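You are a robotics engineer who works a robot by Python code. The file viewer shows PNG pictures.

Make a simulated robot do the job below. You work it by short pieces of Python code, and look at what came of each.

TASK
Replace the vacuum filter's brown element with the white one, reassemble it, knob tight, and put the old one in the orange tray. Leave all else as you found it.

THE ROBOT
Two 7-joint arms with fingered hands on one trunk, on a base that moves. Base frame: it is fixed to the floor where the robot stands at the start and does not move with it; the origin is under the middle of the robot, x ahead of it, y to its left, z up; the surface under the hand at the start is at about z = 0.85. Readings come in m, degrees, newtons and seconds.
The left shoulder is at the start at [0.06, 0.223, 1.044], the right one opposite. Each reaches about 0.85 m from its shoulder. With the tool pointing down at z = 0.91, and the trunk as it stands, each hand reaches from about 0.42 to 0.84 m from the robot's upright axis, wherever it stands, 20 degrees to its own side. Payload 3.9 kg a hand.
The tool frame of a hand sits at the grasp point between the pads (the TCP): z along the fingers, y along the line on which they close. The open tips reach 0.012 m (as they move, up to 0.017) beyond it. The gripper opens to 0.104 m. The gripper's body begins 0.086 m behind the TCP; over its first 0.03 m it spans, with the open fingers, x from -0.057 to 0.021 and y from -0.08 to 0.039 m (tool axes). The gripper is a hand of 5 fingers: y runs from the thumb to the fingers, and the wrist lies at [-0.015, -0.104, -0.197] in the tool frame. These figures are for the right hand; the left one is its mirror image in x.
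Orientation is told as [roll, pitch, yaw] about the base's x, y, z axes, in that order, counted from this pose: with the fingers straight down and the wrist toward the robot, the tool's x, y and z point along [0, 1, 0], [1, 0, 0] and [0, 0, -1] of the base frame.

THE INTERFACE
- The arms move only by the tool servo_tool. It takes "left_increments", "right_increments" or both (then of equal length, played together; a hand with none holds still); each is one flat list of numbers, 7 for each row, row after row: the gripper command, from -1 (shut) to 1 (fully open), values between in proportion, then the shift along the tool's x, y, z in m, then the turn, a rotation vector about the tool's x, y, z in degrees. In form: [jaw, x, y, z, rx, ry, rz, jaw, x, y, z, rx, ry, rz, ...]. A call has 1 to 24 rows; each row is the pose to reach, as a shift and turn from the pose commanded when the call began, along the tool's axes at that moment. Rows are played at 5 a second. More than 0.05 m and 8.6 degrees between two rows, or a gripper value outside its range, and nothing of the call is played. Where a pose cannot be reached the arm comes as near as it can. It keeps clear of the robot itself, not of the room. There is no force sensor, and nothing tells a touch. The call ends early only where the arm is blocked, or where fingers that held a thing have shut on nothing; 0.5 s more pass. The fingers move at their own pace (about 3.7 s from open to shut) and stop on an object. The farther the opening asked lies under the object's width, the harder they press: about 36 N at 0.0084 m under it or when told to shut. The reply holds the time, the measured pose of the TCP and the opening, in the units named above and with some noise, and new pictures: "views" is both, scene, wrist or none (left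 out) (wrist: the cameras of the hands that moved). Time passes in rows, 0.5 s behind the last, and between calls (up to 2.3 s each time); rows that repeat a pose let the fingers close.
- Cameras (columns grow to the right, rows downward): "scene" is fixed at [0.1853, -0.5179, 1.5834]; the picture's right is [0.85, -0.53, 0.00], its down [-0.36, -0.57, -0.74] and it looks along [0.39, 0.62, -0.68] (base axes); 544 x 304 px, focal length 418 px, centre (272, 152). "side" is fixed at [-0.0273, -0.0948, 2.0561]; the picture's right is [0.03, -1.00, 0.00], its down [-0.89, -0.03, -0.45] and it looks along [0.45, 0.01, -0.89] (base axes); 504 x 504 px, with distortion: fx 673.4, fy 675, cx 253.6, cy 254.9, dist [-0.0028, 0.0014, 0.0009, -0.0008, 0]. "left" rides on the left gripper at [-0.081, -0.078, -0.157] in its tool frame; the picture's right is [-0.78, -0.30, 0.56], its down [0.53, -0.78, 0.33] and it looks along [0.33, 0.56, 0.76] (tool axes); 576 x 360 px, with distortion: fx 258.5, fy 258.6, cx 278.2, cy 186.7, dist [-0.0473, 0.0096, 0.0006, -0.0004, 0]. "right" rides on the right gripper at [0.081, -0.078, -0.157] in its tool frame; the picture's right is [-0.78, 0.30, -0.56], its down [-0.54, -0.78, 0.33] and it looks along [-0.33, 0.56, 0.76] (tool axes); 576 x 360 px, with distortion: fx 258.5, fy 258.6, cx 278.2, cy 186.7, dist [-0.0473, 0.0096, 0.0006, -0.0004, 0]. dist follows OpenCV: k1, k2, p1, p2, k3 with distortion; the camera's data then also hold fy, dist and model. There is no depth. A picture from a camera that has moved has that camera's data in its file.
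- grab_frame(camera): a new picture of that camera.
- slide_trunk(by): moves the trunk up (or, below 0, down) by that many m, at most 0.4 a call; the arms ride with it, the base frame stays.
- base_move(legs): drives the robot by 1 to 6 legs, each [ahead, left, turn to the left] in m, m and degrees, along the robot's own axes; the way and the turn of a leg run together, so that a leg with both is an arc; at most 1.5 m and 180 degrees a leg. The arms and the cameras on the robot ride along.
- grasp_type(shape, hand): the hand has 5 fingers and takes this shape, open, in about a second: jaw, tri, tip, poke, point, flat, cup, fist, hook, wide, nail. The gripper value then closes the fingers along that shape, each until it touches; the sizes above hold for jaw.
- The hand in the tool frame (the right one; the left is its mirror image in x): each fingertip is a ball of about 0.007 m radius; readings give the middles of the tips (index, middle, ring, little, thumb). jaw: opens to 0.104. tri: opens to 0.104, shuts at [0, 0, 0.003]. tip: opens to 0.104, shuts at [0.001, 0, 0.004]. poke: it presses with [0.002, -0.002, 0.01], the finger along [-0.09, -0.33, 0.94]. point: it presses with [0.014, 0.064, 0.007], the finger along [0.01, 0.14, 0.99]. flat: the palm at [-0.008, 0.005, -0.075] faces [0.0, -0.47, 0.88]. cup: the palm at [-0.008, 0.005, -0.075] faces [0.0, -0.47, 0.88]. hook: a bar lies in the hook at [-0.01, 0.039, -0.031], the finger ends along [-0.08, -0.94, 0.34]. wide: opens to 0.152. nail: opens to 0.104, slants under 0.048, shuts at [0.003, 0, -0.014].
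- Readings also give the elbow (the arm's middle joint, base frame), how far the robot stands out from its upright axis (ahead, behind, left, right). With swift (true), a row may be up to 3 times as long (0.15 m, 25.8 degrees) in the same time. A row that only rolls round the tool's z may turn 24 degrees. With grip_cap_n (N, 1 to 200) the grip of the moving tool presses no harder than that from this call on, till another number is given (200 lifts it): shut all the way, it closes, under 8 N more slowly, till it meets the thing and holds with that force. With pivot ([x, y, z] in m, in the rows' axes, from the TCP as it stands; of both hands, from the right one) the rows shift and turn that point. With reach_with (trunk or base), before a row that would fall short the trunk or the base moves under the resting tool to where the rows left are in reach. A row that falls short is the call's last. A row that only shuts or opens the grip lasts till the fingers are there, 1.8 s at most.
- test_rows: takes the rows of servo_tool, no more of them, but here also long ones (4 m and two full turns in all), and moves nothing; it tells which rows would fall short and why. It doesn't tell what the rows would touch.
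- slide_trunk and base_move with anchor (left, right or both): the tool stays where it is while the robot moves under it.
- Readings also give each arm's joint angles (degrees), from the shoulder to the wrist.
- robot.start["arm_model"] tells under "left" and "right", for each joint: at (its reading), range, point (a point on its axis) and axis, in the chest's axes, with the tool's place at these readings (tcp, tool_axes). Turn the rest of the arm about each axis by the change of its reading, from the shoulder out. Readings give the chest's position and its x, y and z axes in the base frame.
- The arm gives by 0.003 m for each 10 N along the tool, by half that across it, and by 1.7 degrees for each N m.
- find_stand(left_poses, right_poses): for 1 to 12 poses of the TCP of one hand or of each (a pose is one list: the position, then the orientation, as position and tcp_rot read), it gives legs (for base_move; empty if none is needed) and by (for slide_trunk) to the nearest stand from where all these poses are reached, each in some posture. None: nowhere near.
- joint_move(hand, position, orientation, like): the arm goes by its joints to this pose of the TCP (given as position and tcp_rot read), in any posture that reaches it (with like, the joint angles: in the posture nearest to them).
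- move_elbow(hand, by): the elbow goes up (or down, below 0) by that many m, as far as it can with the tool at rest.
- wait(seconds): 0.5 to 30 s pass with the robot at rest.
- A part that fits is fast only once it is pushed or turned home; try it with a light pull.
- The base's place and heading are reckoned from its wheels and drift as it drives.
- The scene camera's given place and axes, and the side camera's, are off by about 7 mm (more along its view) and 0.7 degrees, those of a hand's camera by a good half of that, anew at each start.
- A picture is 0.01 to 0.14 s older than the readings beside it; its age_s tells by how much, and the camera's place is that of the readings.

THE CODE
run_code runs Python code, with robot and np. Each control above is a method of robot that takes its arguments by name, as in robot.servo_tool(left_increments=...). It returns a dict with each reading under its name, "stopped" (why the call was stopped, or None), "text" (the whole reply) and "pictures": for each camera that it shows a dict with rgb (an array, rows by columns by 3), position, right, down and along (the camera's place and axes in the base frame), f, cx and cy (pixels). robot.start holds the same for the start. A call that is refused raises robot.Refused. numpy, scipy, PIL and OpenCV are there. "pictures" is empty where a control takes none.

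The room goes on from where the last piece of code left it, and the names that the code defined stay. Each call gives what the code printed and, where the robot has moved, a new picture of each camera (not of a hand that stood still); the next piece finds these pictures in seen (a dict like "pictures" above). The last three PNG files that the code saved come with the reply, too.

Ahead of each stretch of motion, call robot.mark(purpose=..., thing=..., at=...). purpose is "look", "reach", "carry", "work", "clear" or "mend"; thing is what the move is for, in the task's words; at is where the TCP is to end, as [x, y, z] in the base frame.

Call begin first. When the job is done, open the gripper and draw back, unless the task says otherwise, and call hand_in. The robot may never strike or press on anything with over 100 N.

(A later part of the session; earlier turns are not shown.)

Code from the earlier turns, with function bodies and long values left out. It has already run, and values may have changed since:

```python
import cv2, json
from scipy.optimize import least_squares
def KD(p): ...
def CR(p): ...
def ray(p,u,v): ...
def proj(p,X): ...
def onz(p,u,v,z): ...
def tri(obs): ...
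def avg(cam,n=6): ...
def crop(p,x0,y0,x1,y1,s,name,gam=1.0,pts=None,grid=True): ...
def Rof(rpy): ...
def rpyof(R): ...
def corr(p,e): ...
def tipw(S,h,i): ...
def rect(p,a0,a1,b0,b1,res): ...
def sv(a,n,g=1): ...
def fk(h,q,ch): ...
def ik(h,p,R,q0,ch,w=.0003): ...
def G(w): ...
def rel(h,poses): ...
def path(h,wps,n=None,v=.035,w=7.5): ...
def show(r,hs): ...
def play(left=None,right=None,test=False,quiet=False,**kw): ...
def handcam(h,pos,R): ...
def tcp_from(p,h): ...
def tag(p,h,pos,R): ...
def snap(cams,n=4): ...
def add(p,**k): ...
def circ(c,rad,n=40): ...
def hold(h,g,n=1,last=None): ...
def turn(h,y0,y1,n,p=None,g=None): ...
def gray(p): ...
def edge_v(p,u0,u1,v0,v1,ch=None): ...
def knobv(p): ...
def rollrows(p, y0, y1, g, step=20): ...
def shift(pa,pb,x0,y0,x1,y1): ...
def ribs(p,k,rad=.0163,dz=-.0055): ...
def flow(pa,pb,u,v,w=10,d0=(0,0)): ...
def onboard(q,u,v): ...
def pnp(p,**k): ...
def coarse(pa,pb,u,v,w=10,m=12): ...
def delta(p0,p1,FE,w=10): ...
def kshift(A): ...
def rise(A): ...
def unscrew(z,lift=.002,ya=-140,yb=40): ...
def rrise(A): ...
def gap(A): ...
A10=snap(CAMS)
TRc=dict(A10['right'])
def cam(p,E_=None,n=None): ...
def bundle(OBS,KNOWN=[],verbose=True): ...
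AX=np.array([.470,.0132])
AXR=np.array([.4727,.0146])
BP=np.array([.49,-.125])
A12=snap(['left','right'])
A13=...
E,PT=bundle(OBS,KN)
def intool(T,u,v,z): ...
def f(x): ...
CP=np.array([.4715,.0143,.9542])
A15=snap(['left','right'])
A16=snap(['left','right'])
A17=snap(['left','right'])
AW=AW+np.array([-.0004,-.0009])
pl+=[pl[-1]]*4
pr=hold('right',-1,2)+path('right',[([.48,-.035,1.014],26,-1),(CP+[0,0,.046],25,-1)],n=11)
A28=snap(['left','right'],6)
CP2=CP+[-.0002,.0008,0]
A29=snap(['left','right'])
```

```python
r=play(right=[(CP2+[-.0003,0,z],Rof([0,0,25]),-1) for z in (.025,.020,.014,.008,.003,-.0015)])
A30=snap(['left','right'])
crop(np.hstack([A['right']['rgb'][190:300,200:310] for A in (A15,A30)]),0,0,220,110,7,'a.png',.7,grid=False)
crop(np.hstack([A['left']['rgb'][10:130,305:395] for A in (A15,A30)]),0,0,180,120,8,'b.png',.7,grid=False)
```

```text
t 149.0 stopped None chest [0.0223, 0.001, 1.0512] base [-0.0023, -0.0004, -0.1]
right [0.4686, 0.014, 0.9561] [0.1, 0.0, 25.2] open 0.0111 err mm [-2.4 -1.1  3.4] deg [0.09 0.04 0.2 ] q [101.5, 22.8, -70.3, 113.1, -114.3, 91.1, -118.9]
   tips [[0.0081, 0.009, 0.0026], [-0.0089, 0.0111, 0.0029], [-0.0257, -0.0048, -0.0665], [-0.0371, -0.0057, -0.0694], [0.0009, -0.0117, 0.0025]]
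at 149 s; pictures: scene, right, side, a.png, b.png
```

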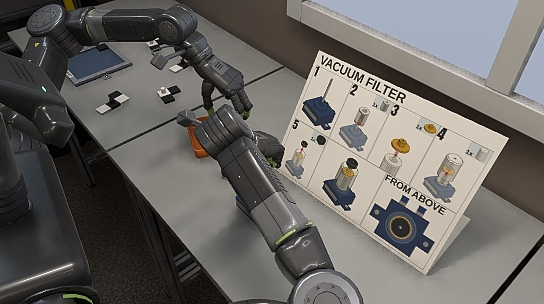

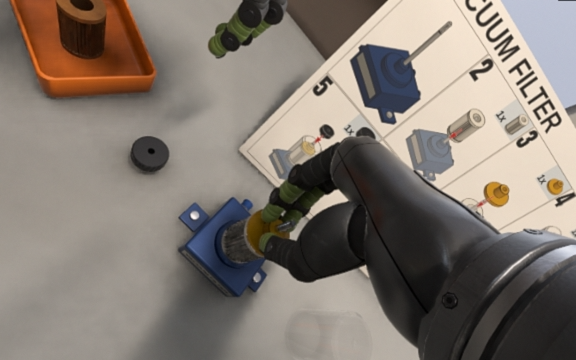

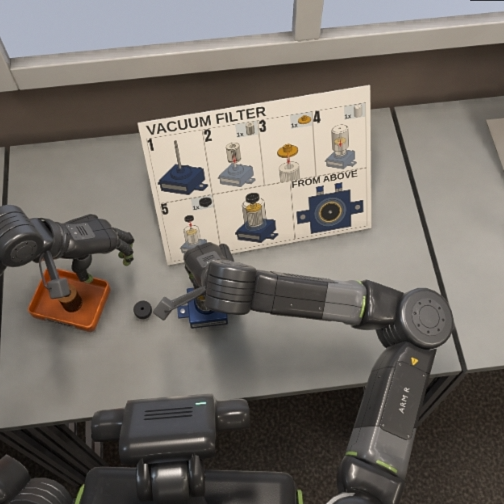

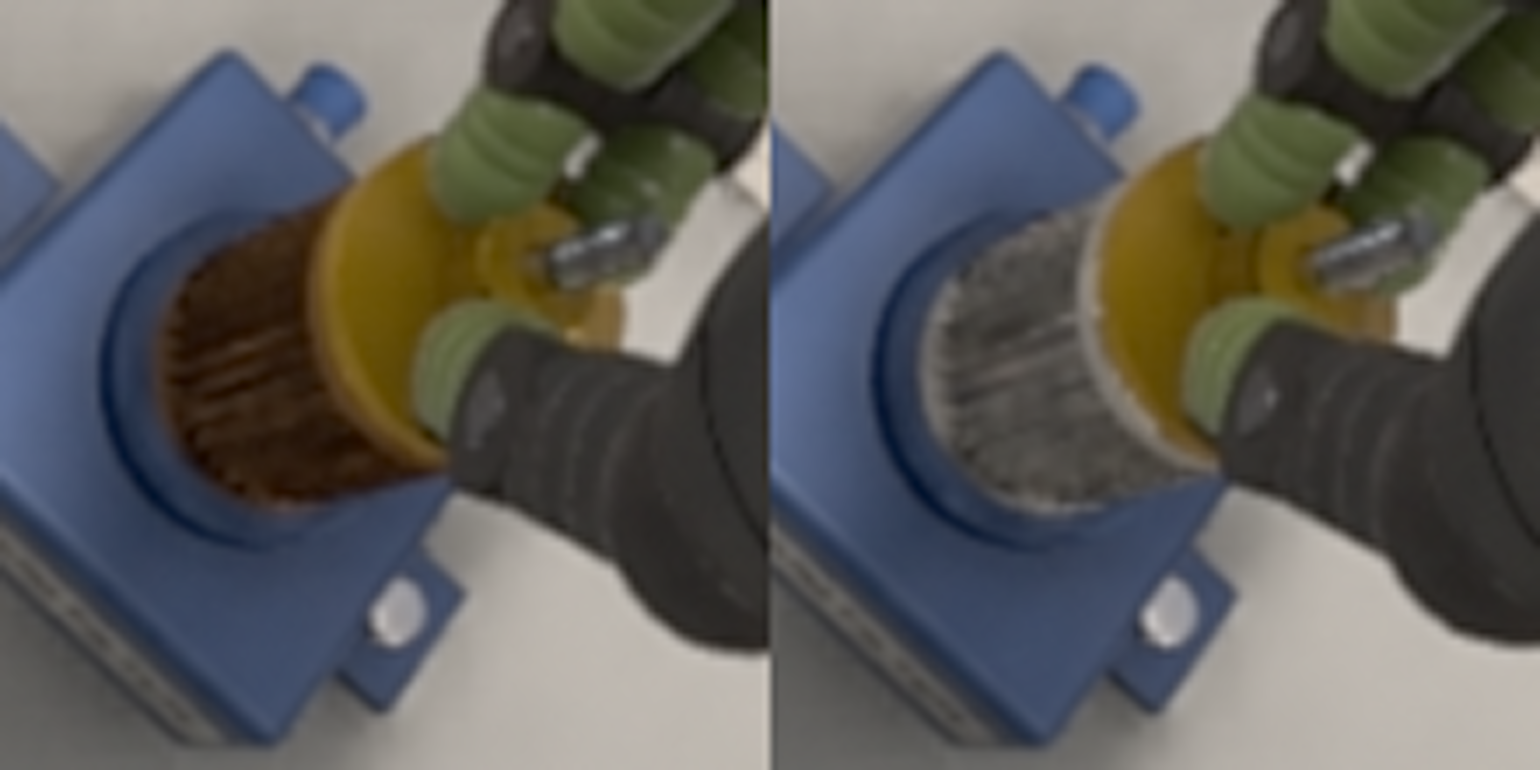

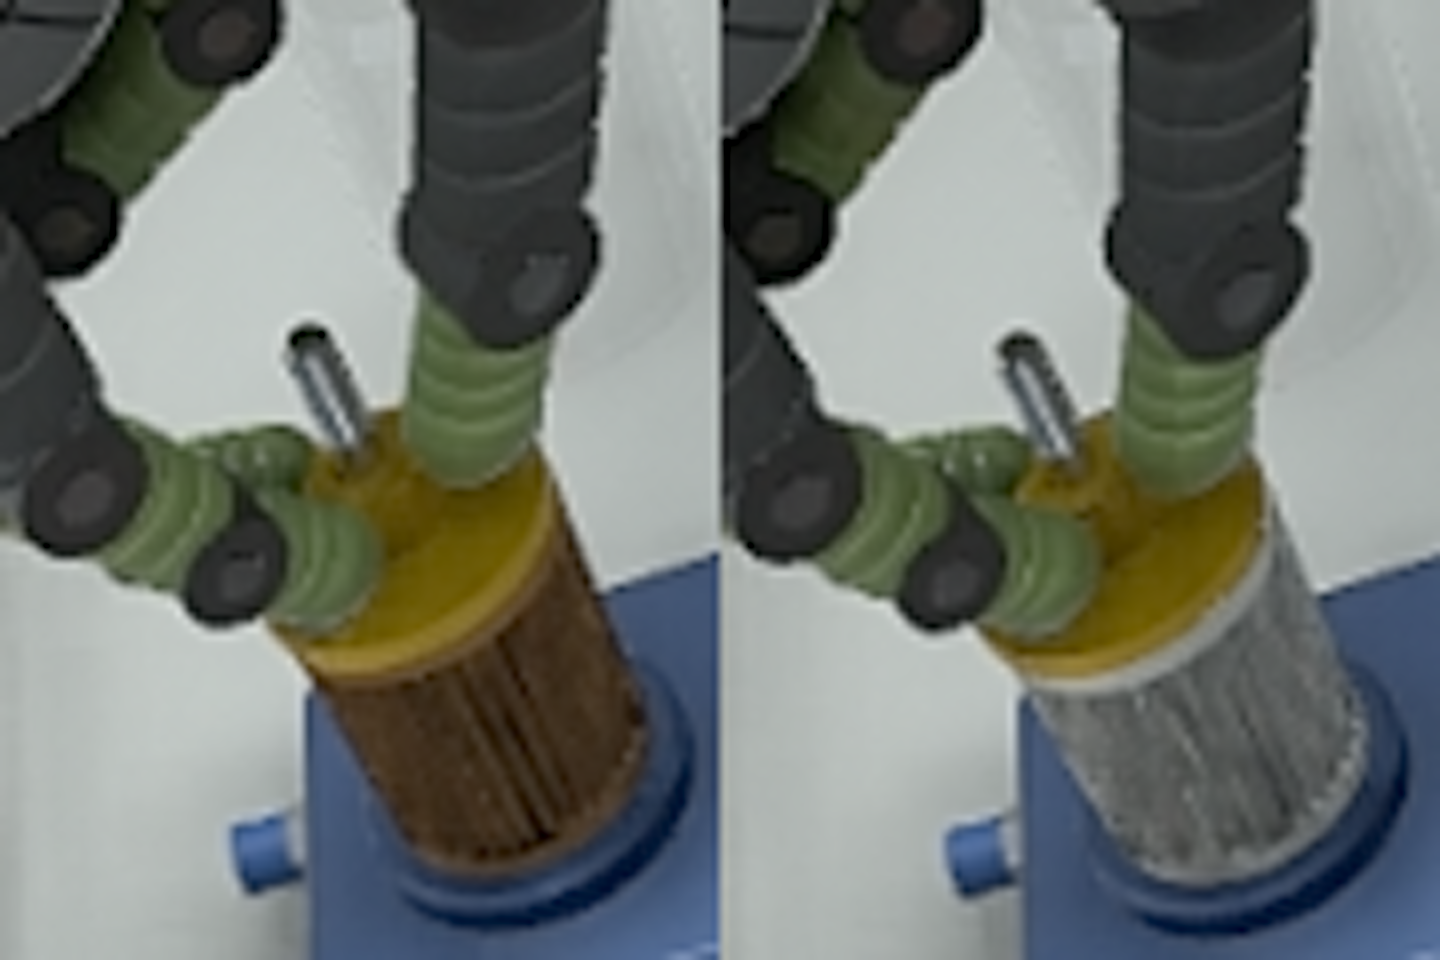

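```python
robot.mark(purpose='clear',thing='yellow cap',at=[float(CP2[0]),float(CP2[1]),.996])
R25=Rof([0,0,25])
r=play(right=hold('right',G(.026))+[(CP2+[0,0,z],R25,G(w)) for z,w in ((.006,.032),(.022,.038),(.042,.044))],quiet=True)
robot.mark(purpose='reach',thing='clear bowl',at=[*map(float,BP),.9152])
pr=path('right',[([.478,-.03,1.003],25,G(.06)),([*BP,.975],25,G(.08)),([*BP,.948],25,G(.08))],n=9)
r=play(right=pr)
A31=snap(['left','right'])
BW=BP+E['off'][:2]+(R25@np.array([0,-.0015,0]))[:2]
mod=np.vstack([circ([*BW,.851],.026),circ([*BW,.927],.026),circ([*BW,.927],.0035,8)])
def enh(p,x0,y0,x1,y1,k=4):
    a=p['rgb'].copy(); m=np.median(a[y0:y1,x0:x1],axis=(0,1)); return np.clip((a-m)*k+140,0,255)
crop(enh(A31['right'],190,200,270,280),180,170,320,300,7,'a.png',1,proj(cam(A31['right']),mod))
crop(A31['right'],60,20,220,190,6,'b.png',.7)
```

```text
t 153.4 stopped None chest [0.0237, 0.0005, 1.0509] base [-0.0023, -0.0004, -0.1]
right [0.4871, -0.1268, 0.9492] [0.1, 0.1, 25.2] open 0.0808 err mm [-2.9 -1.8  1.2] deg [0.05 0.13 0.2 ] q [95.7, 46.5, -63.8, 119.0, -108.0, 85.4, -135.8]
   tips [[0.0089, 0.0479, 0.0035], [-0.0092, 0.0473, 0.0031], [-0.0246, -0.0073, -0.0547], [-0.0355, -0.0078, -0.0615], [0.0006, -0.0482, 0.004]]
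at 153 s; pictures: scene, right, side, a.png, b.png
```

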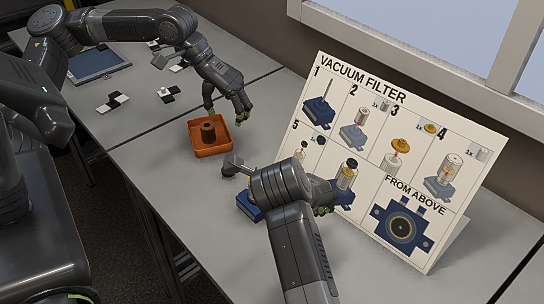

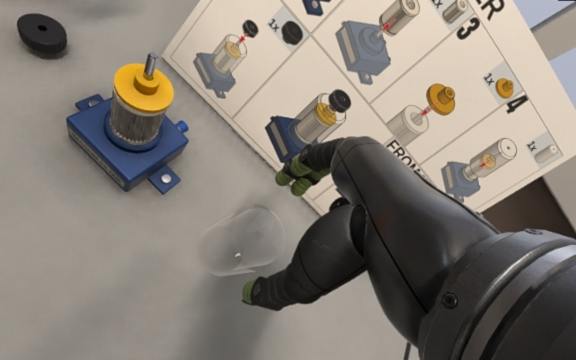

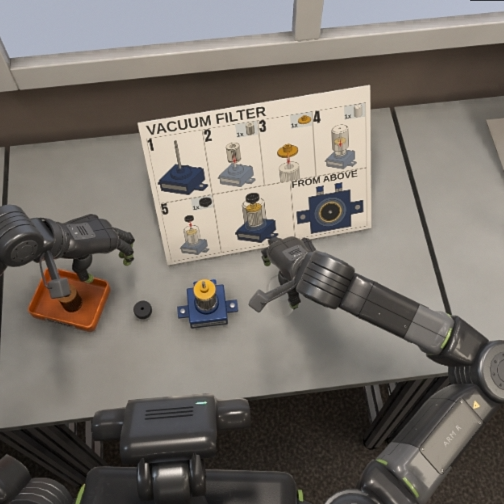

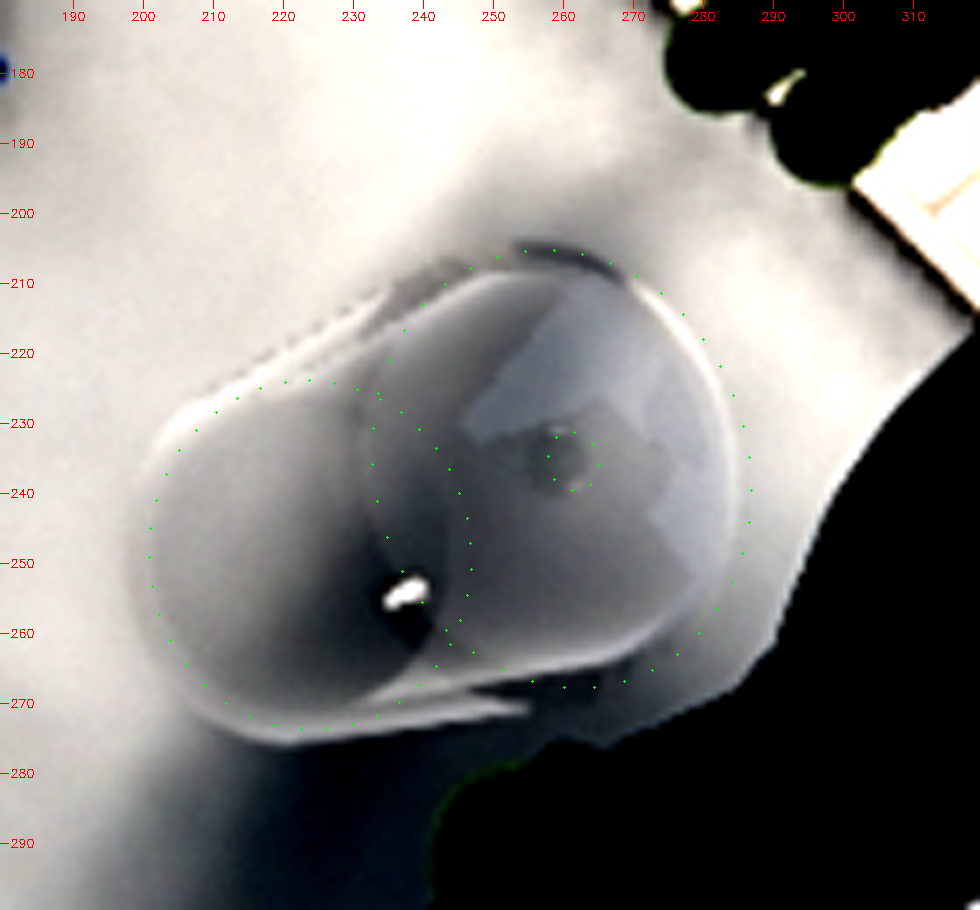

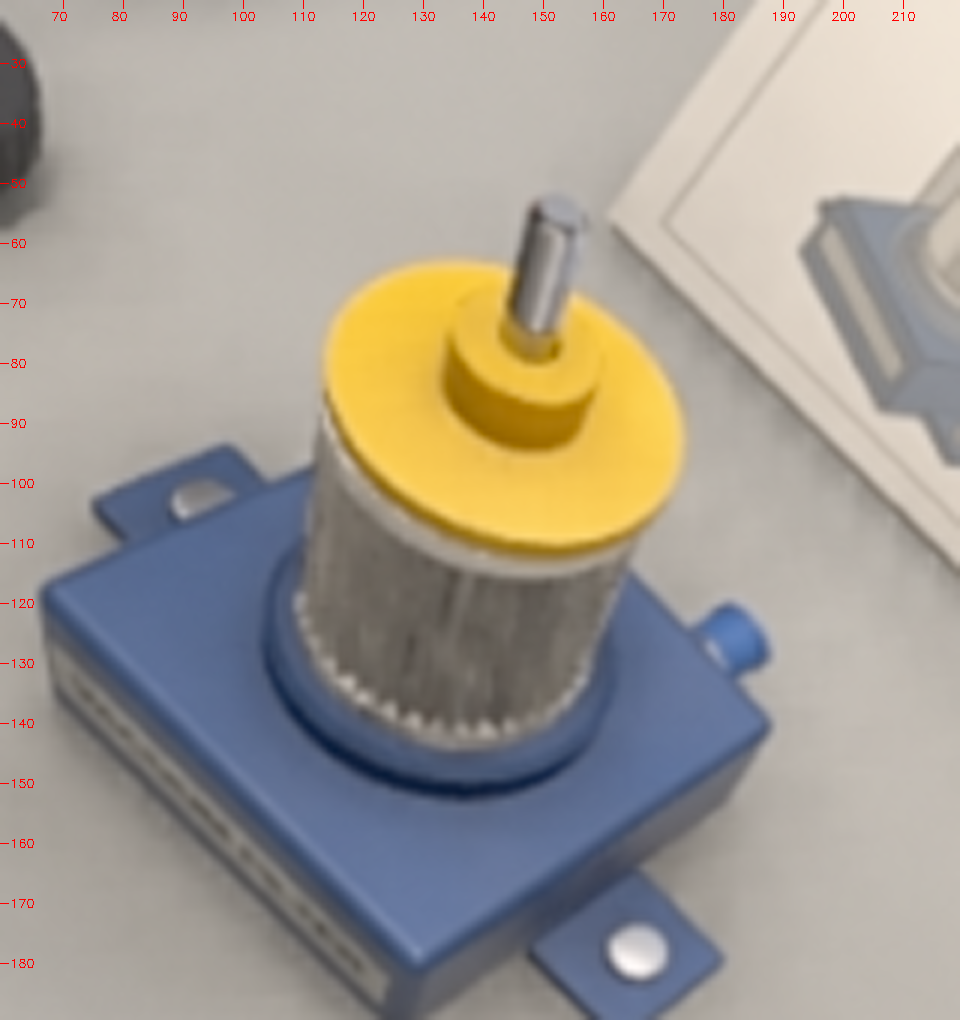

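```python
t=intool(TRc,259.0,235.0,.022); print(t)
BP2=BP+(R25@np.array([t[0],t[1]+.0012,0]))[:2]*.8; print(BP2)
pr=path('right',[([*BP2,.915],25,G(.068))],n=4); pr+=hold('right',-1,2,pr[-1])
r=play(right=pr,grip_cap_n=12)
A32=snap(['left','right'],8)
crop(np.hstack([enh(A['right'],225,215,290,255,3)[185:285,205:315] for A in (A13,A32)]),0,0,220,100,7,'a.png',1,grid=False)
```

```text
[ 0.00186495 -0.00197831  0.022     ]
[ 0.48880516 -0.12391097]
t 156.5 stopped None chest [0.0237, 0.0005, 1.0509] base [-0.0023, -0.0004, -0.1]
right [0.4865, -0.1263, 0.9153] [0.1, 0.1, 25.2] open 0.0475 err mm [-2.3 -2.4  0.3] deg [0.05 0.13 0.2 ] q [91.7, 47.6, -65.7, 121.1, -112.1, 82.4, -134.8]
   tips [[0.009, 0.0302, 0.0037], [-0.0086, 0.0292, 0.0043], [-0.0254, -0.0072, -0.0619], [-0.0362, -0.0063, -0.0682], [0.0001, -0.0336, 0.0028]]
at 157 s; pictures: scene, right, side, a.png
```

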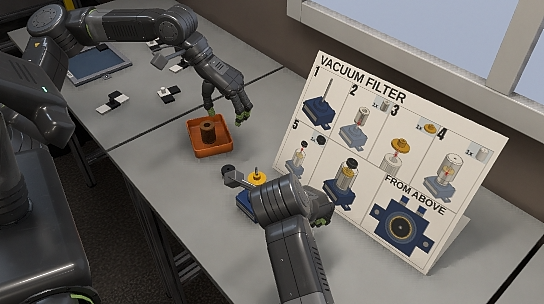

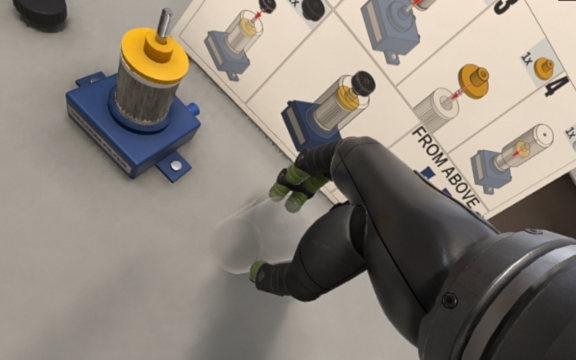

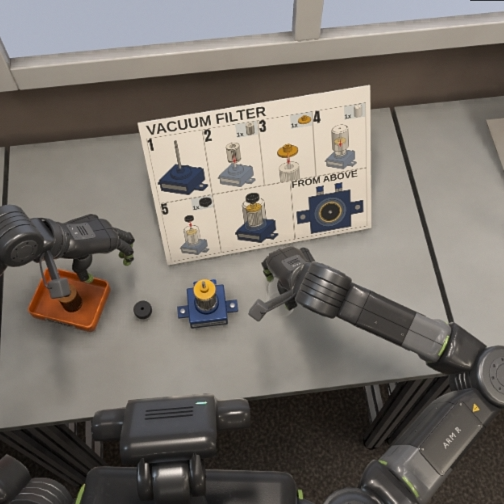

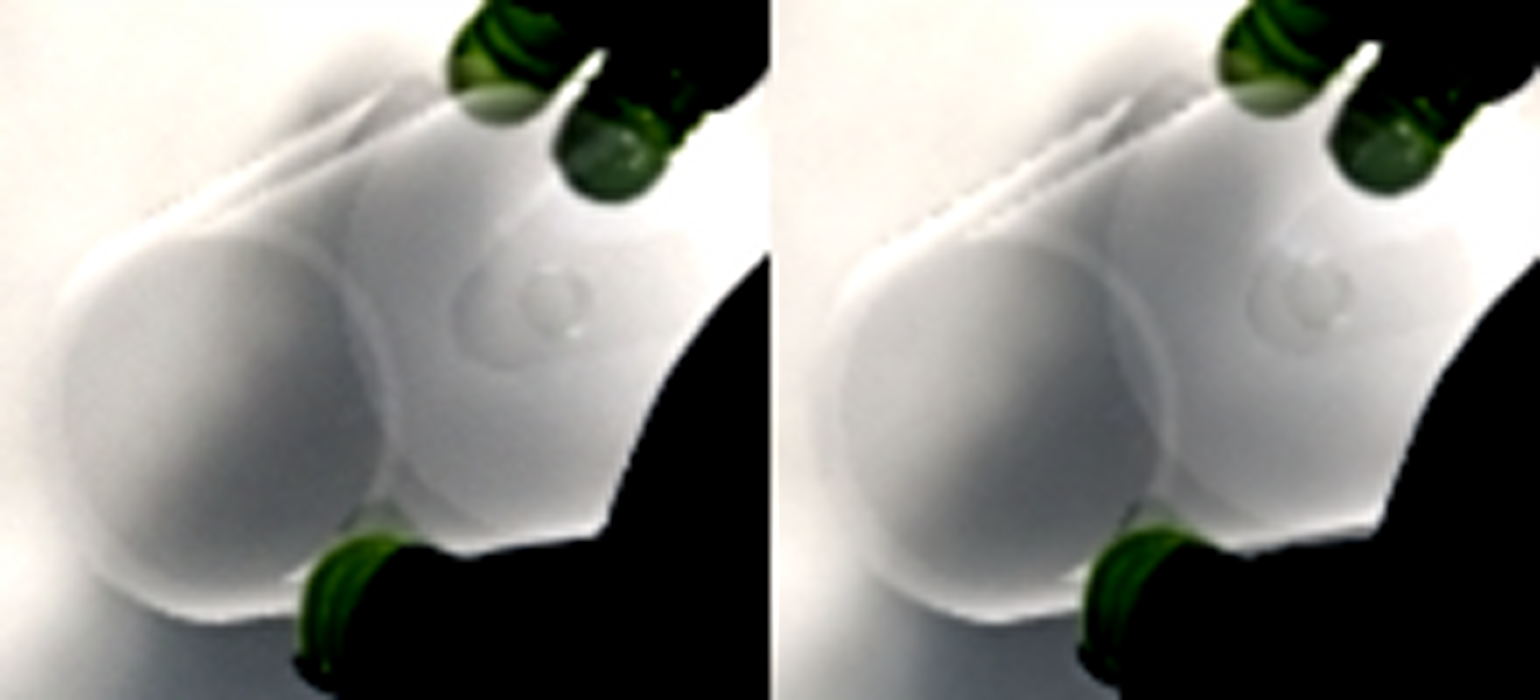

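```python
robot.mark(purpose='carry',thing='clear bowl',at=[*map(float,AXR),.944])
AB=AXR+[-.0003,.0006]
pr=path('right',[([*BP2,.97],25,-1),([.484,-.085,1.042],25,-1),([AB[0]+.001,AB[1]-.012,1.057],25,-1),([*AB,1.045],25,-1),([*AB,1.025],25,-1)],n=16)
r=play(right=pr)
A33=snap(['left','right'],6)
crop(np.hstack([A['right']['rgb'][180:305,160:315] for A in (A12,A33)]),0,0,310,125,5,'a.png',1.2,grid=False)
crop(A33['left'],280,0,410,140,7,'b.png',1.2,proj(cam(A33['left'],E,A10['left']['n']),circ([*AX,.961],.027)))
```

```text
t 160.2 stopped None chest [0.0236, 0.0012, 1.0508] base [-0.0023, -0.0004, -0.1]
right [0.4711, 0.0142, 1.0246] [0.1, 0.1, 25.2] open 0.0474 err mm [-1.3 -1.  -0.4] deg [0.05 0.13 0.2 ] q [109.4, 20.7, -66.3, 106.5, -106.2, 94.8, -122.3]
   tips [[0.009, 0.0302, 0.0037], [-0.0086, 0.0292, 0.0043], [-0.025, -0.0044, -0.066], [-0.0375, -0.0063, -0.071], [0.0001, -0.0336, 0.0028]]
at 160 s; pictures: scene, right, side, a.png, b.png
```

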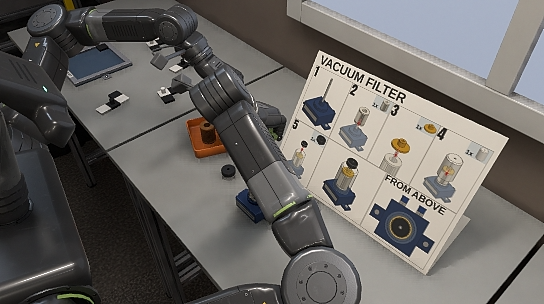

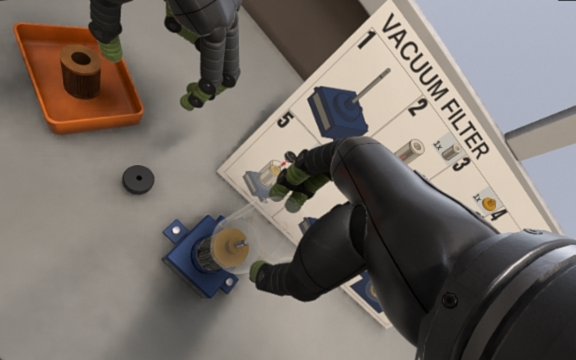

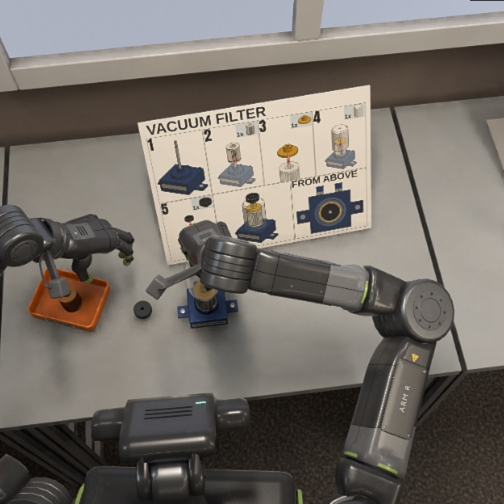

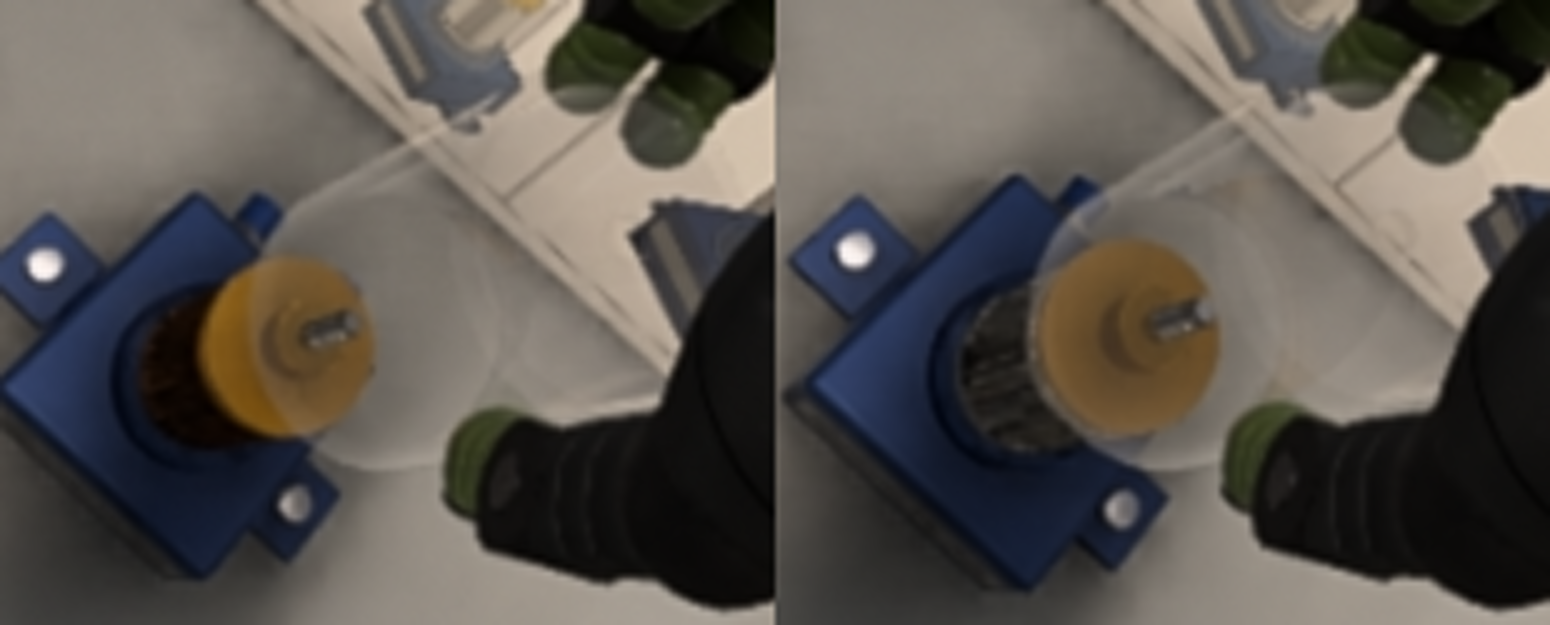

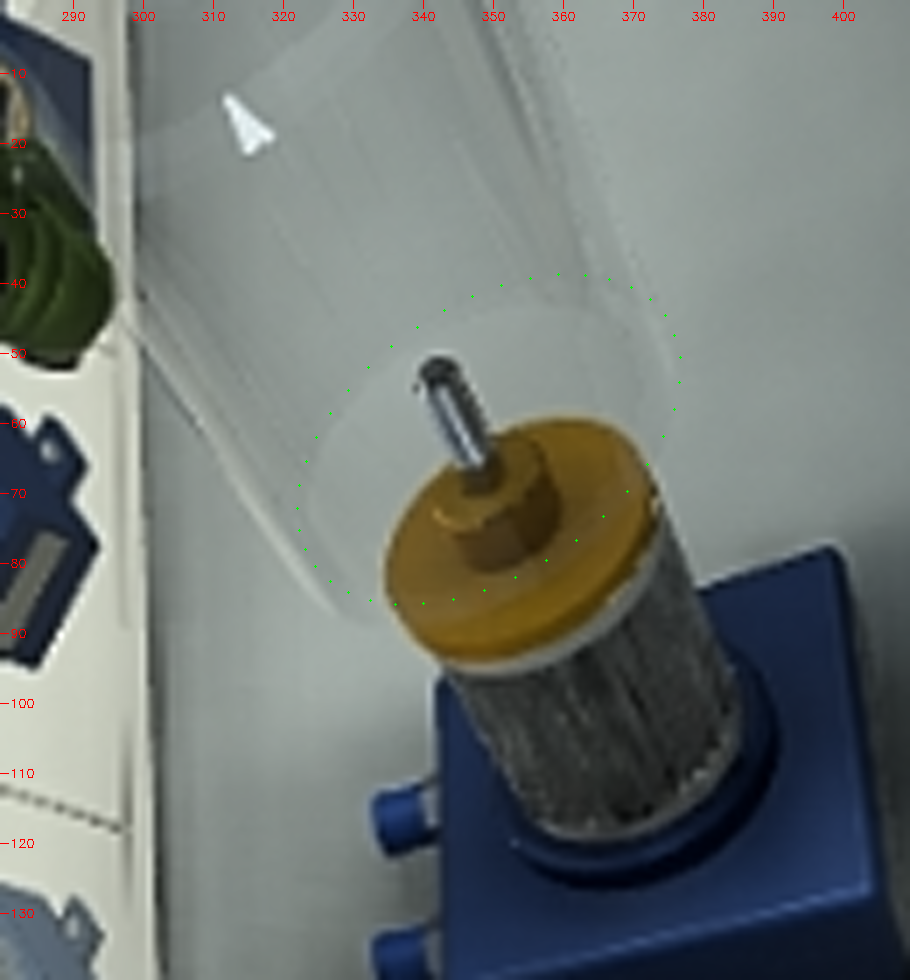

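```python
AB=AXR+[-.0005,0]
r=play(right=[(np.array([*AB,z]),R25,-1) for z in (1.019,1.010,1.0,.988,.978,.971)])
A34=snap(['left','right'],10)
def hp(p,k=5,s=4):
    a=p['rgb'].astype(np.float32); return np.clip((a-cv2.GaussianBlur(a,(0,0),s))*k+128,0,255)
crop(np.hstack([A34['right']['rgb'][205:255,255:305],hp(A34['right'])[205:255,255:305]]),0,0,100,50,15,'a.png',.8,grid=False)
crop(np.hstack([A34['left']['rgb'][25:75,320:370],hp(A34['left'])[25:75,320:370]]),0,0,100,50,15,'b.png',.8,grid=False)
crop(A34['right'],170,180,310,300,7,'c.png',.8)
```

```text
t 161.8 stopped None chest [0.0235, 0.0012, 1.0508] base [-0.0023, -0.0004, -0.1]
right [0.47, 0.0138, 0.9728] [0.1, 0.1, 25.2] open 0.0475 err mm [-2.2 -0.8  1.8] deg [0.05 0.13 0.2 ] q [104.0, 22.7, -70.1, 111.9, -111.7, 91.3, -119.4]
   tips [[0.009, 0.0302, 0.0037], [-0.0086, 0.0292, 0.0043], [-0.025, -0.0044, -0.066], [-0.0375, -0.0063, -0.071], [0.0009, -0.0344, 0.003]]
at 162 s; pictures: scene, right, side, a.png, b.png, c.png
```

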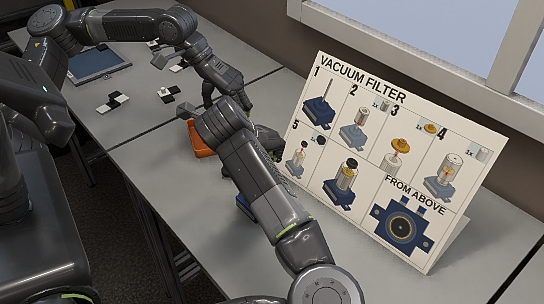

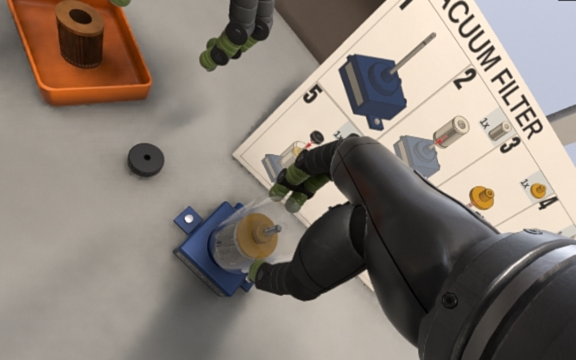

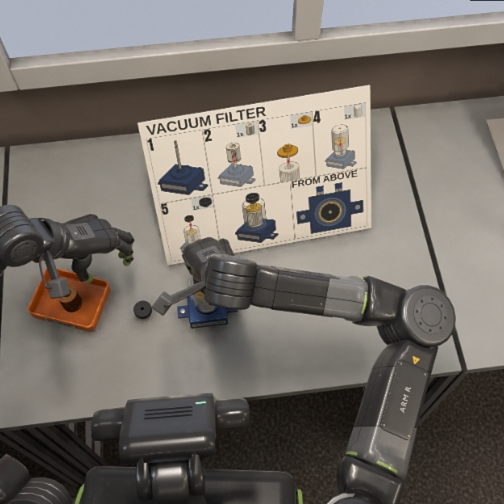

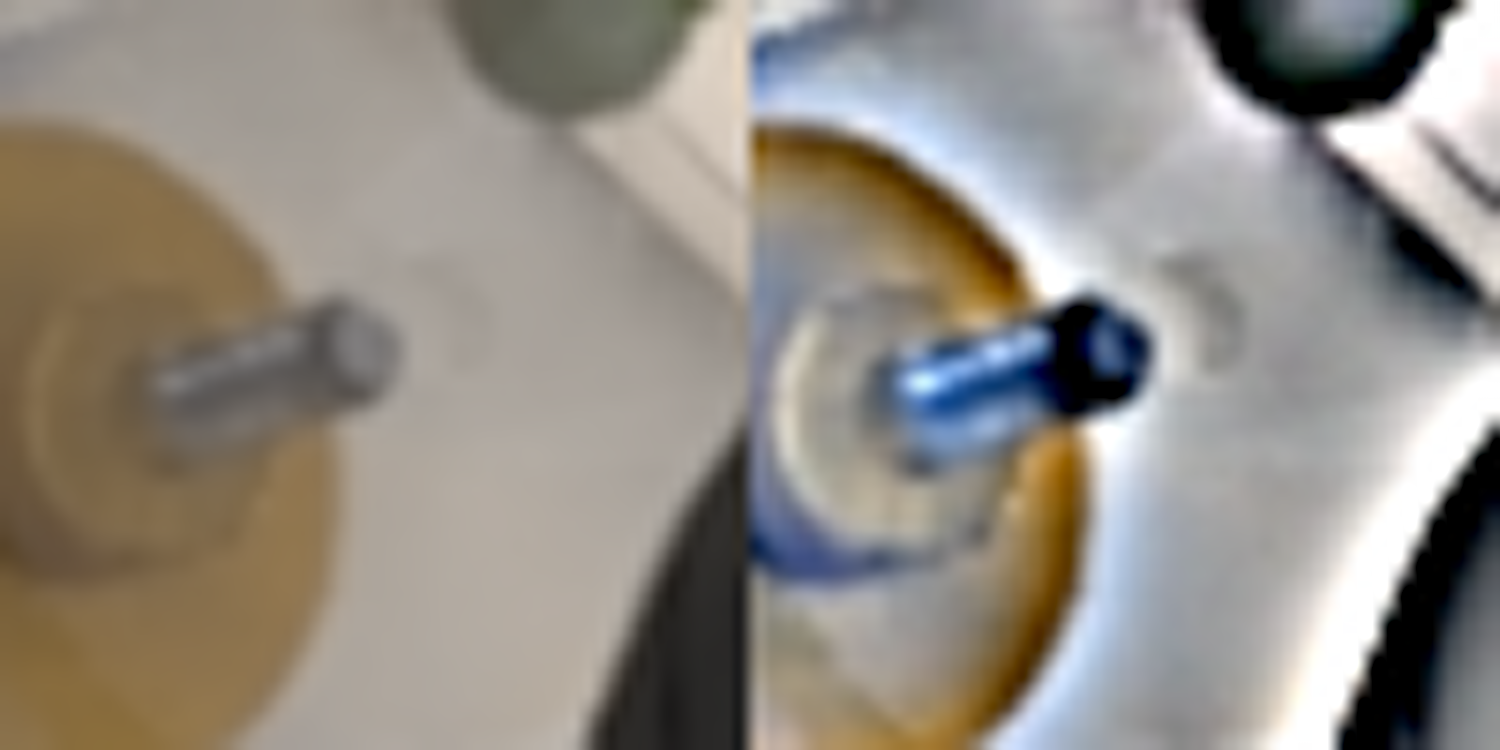

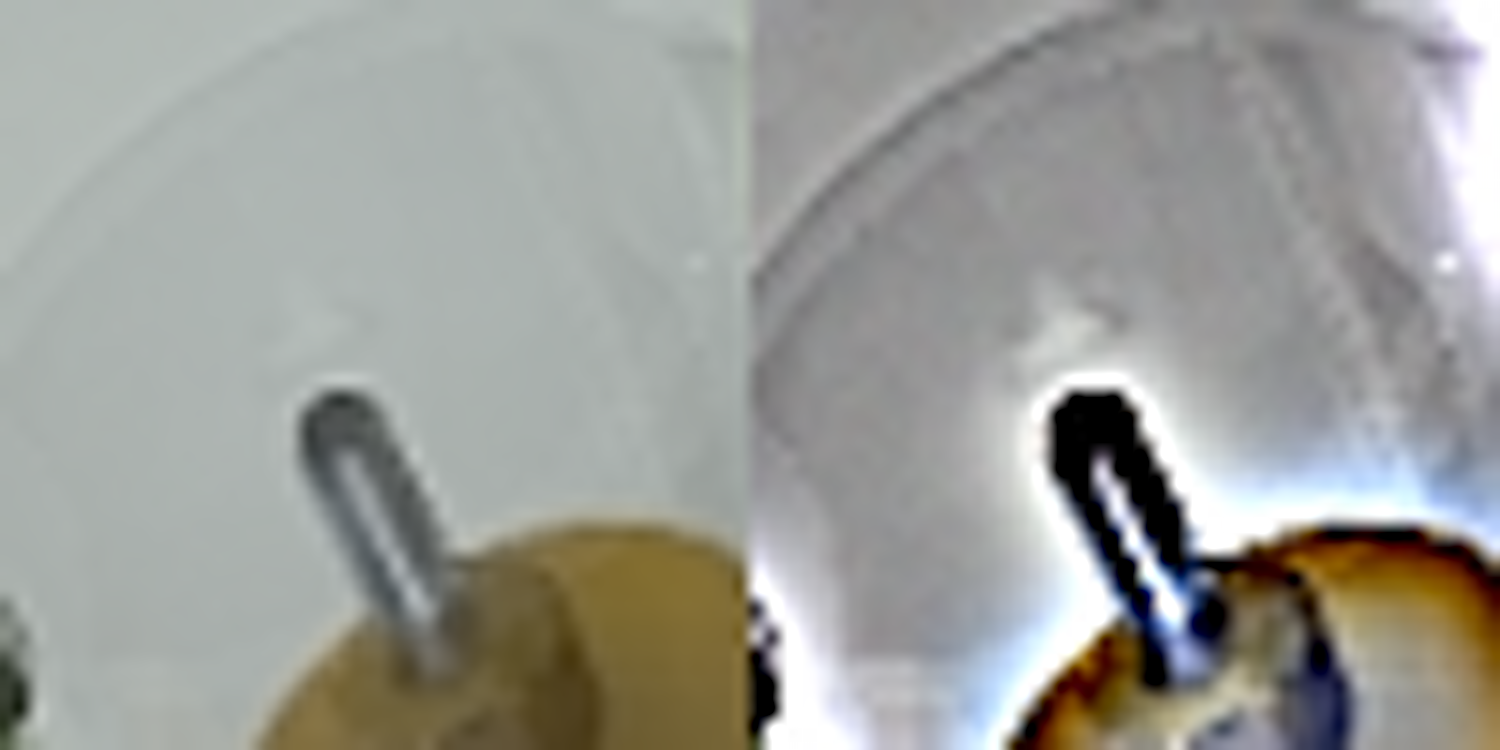

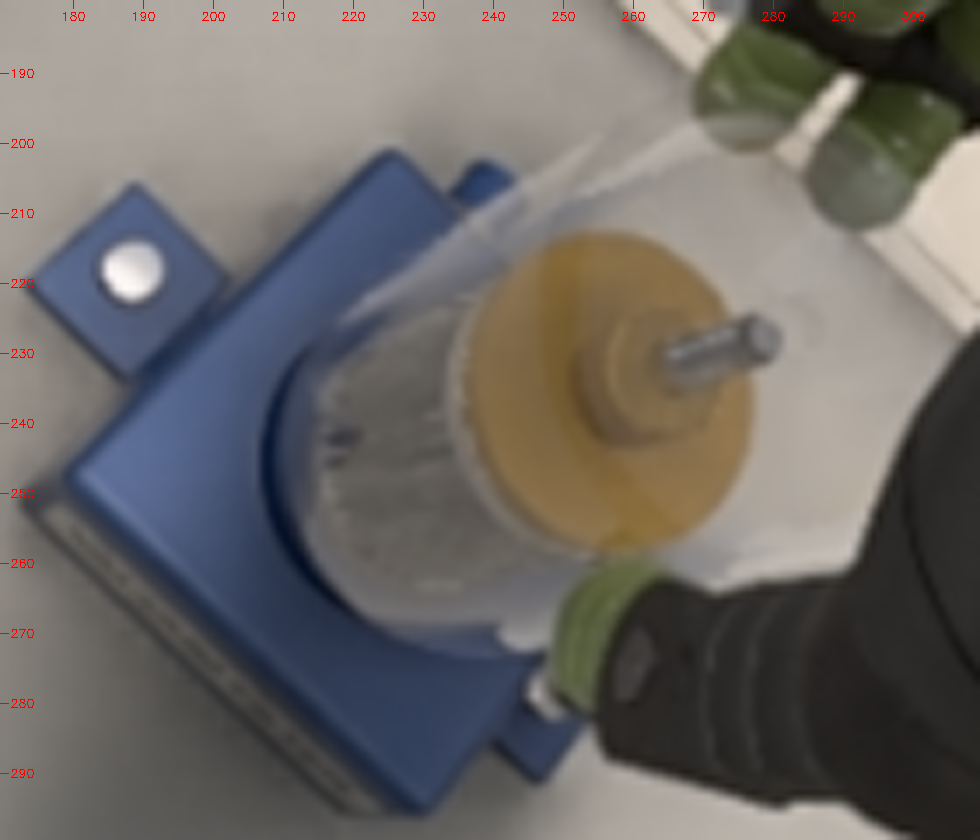

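```python
def reloff(obs,X0):
    def f(d): return np.concatenate([proj(q,X0+d)[0]-proj(q,X0)[0]-(np.array(b)-a) for q,a,b in obs])
    s=least_squares(f,np.zeros(3),x_scale=.001); print((s.x*1000).round(2),s.fun.round(2)); return s.x
for hl in [(340.7,46.5),(340,46.7)]:
    reloff([(cam(A34['right']),(278.4,227.7),(283.2,225.8)),(cam(A34['left']),(342.0,52.7),hl)],PT['rod'])
A34b=snap(['left','right'],24)
crop(np.hstack([enh(A34b['right'],282,220,290,232,10)[212:242,268:298],enh(A34b['left'],332,40,348,50,12)[32:62,325:355]]),0,0,60,30,25,'a.png',1,grid=False)
ql=cam(A34['left'],E,A10['left']['n']); d0=np.array([342.1,53.2])-proj(ql,PT['rod'])[0]
crop(hp(A34b['left'],4,3),305,15,405,130,9,'b.png',1,proj(ql,np.vstack([circ([*AX,.983],.027,60),circ([*AX,.907],.027,60)]))+d0)
```

```text
[-1.4   0.56  7.92] [-0.43  0.22 -0.55 -0.19]
[-0.9   0.41  7.59] [-0.17  0.09 -0.22 -0.08]
at 162 s; pictures: a.png, b.png
```

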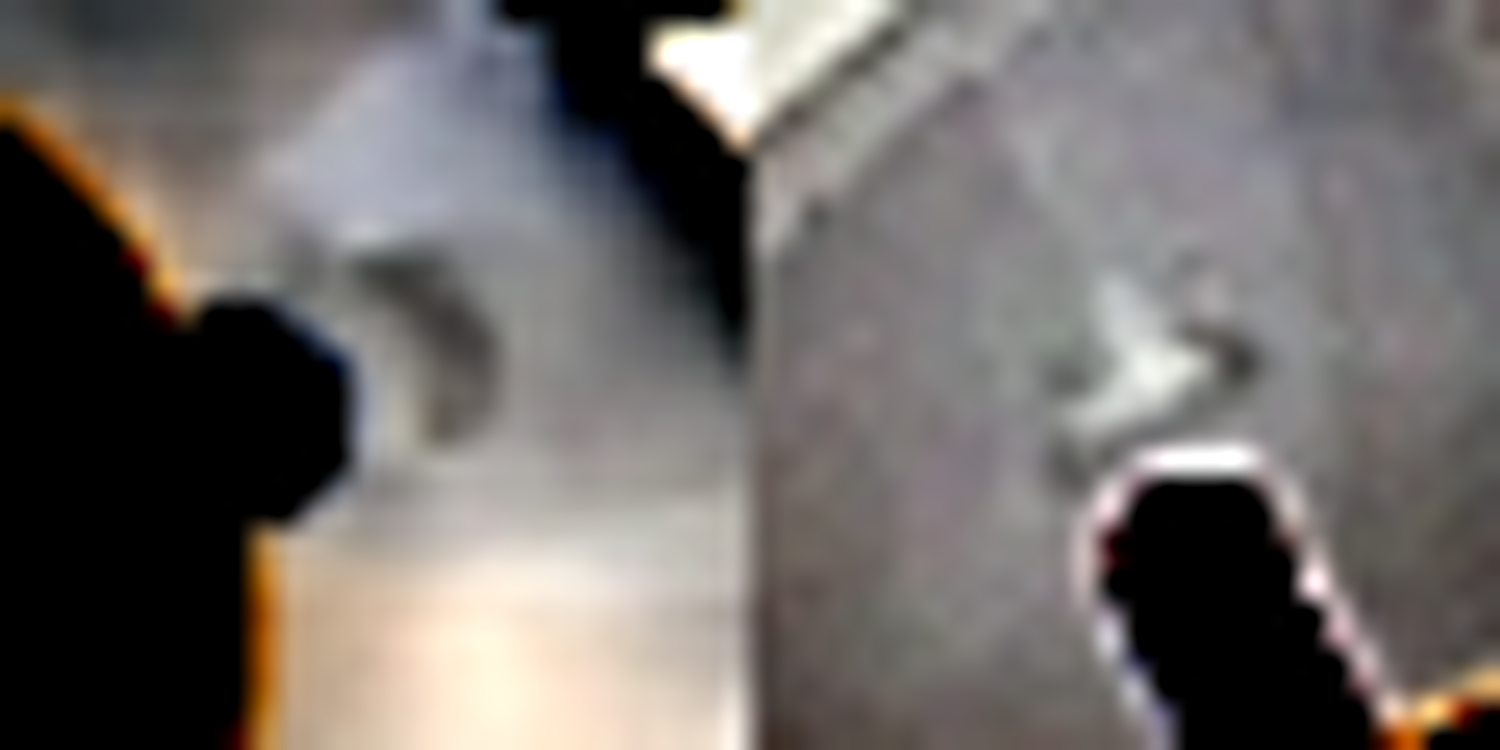

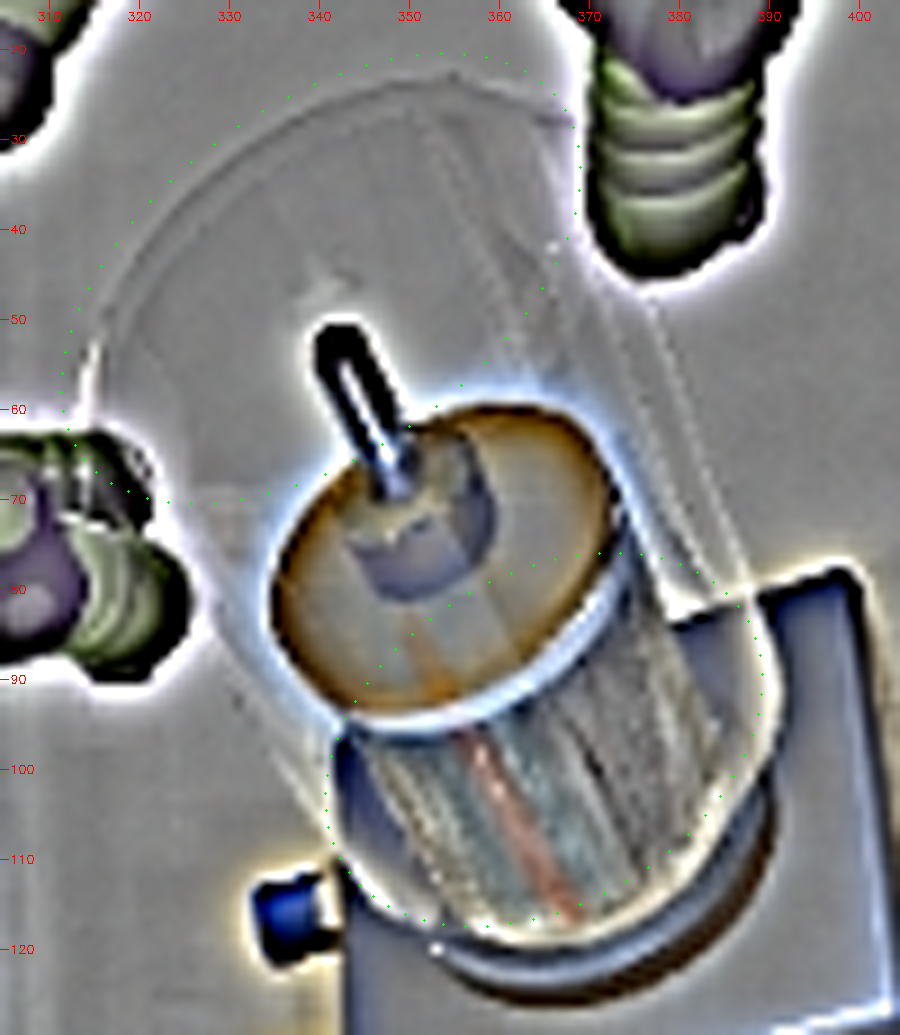

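```python
AB=AB+[.0012,-.0004]
r=play(right=[(np.array([*AB,z]),R25,-1) for z in (.9695,.967,.964,.961,.958)])
A35=snap(['left','right'],6)
crop(np.hstack([A['right']['rgb'][195:285,205:305] for A in (A34,A35)]),0,0,200,90,7,'a.png',.8,grid=False)
crop(hp(A35['left'],4,3),305,15,405,135,8,'b.png',1,proj(ql,np.vstack([circ([*AX,.970],.027,60),circ([*AX,.894],.027,60)]))+d0)
```

```text
t 163.2 stopped None chest [0.0236, 0.0013, 1.0508] base [-0.0023, -0.0004, -0.1]
right [0.4705, 0.0129, 0.9579] [0.1, 0.1, 25.2] open 0.0475 err mm [-2.9 -1.3 -0.1] deg [0.05 0.13 0.2 ] q [102.7, 23.1, -71.2, 112.6, -113.3, 90.3, -119.0]
   tips [[0.009, 0.0302, 0.0037], [-0.0086, 0.0292, 0.0043], [-0.025, -0.0044, -0.066], [-0.0375, -0.0063, -0.071], [0.0009, -0.0344, 0.003]]
at 163 s; pictures: scene, right, side, a.png, b.png
```

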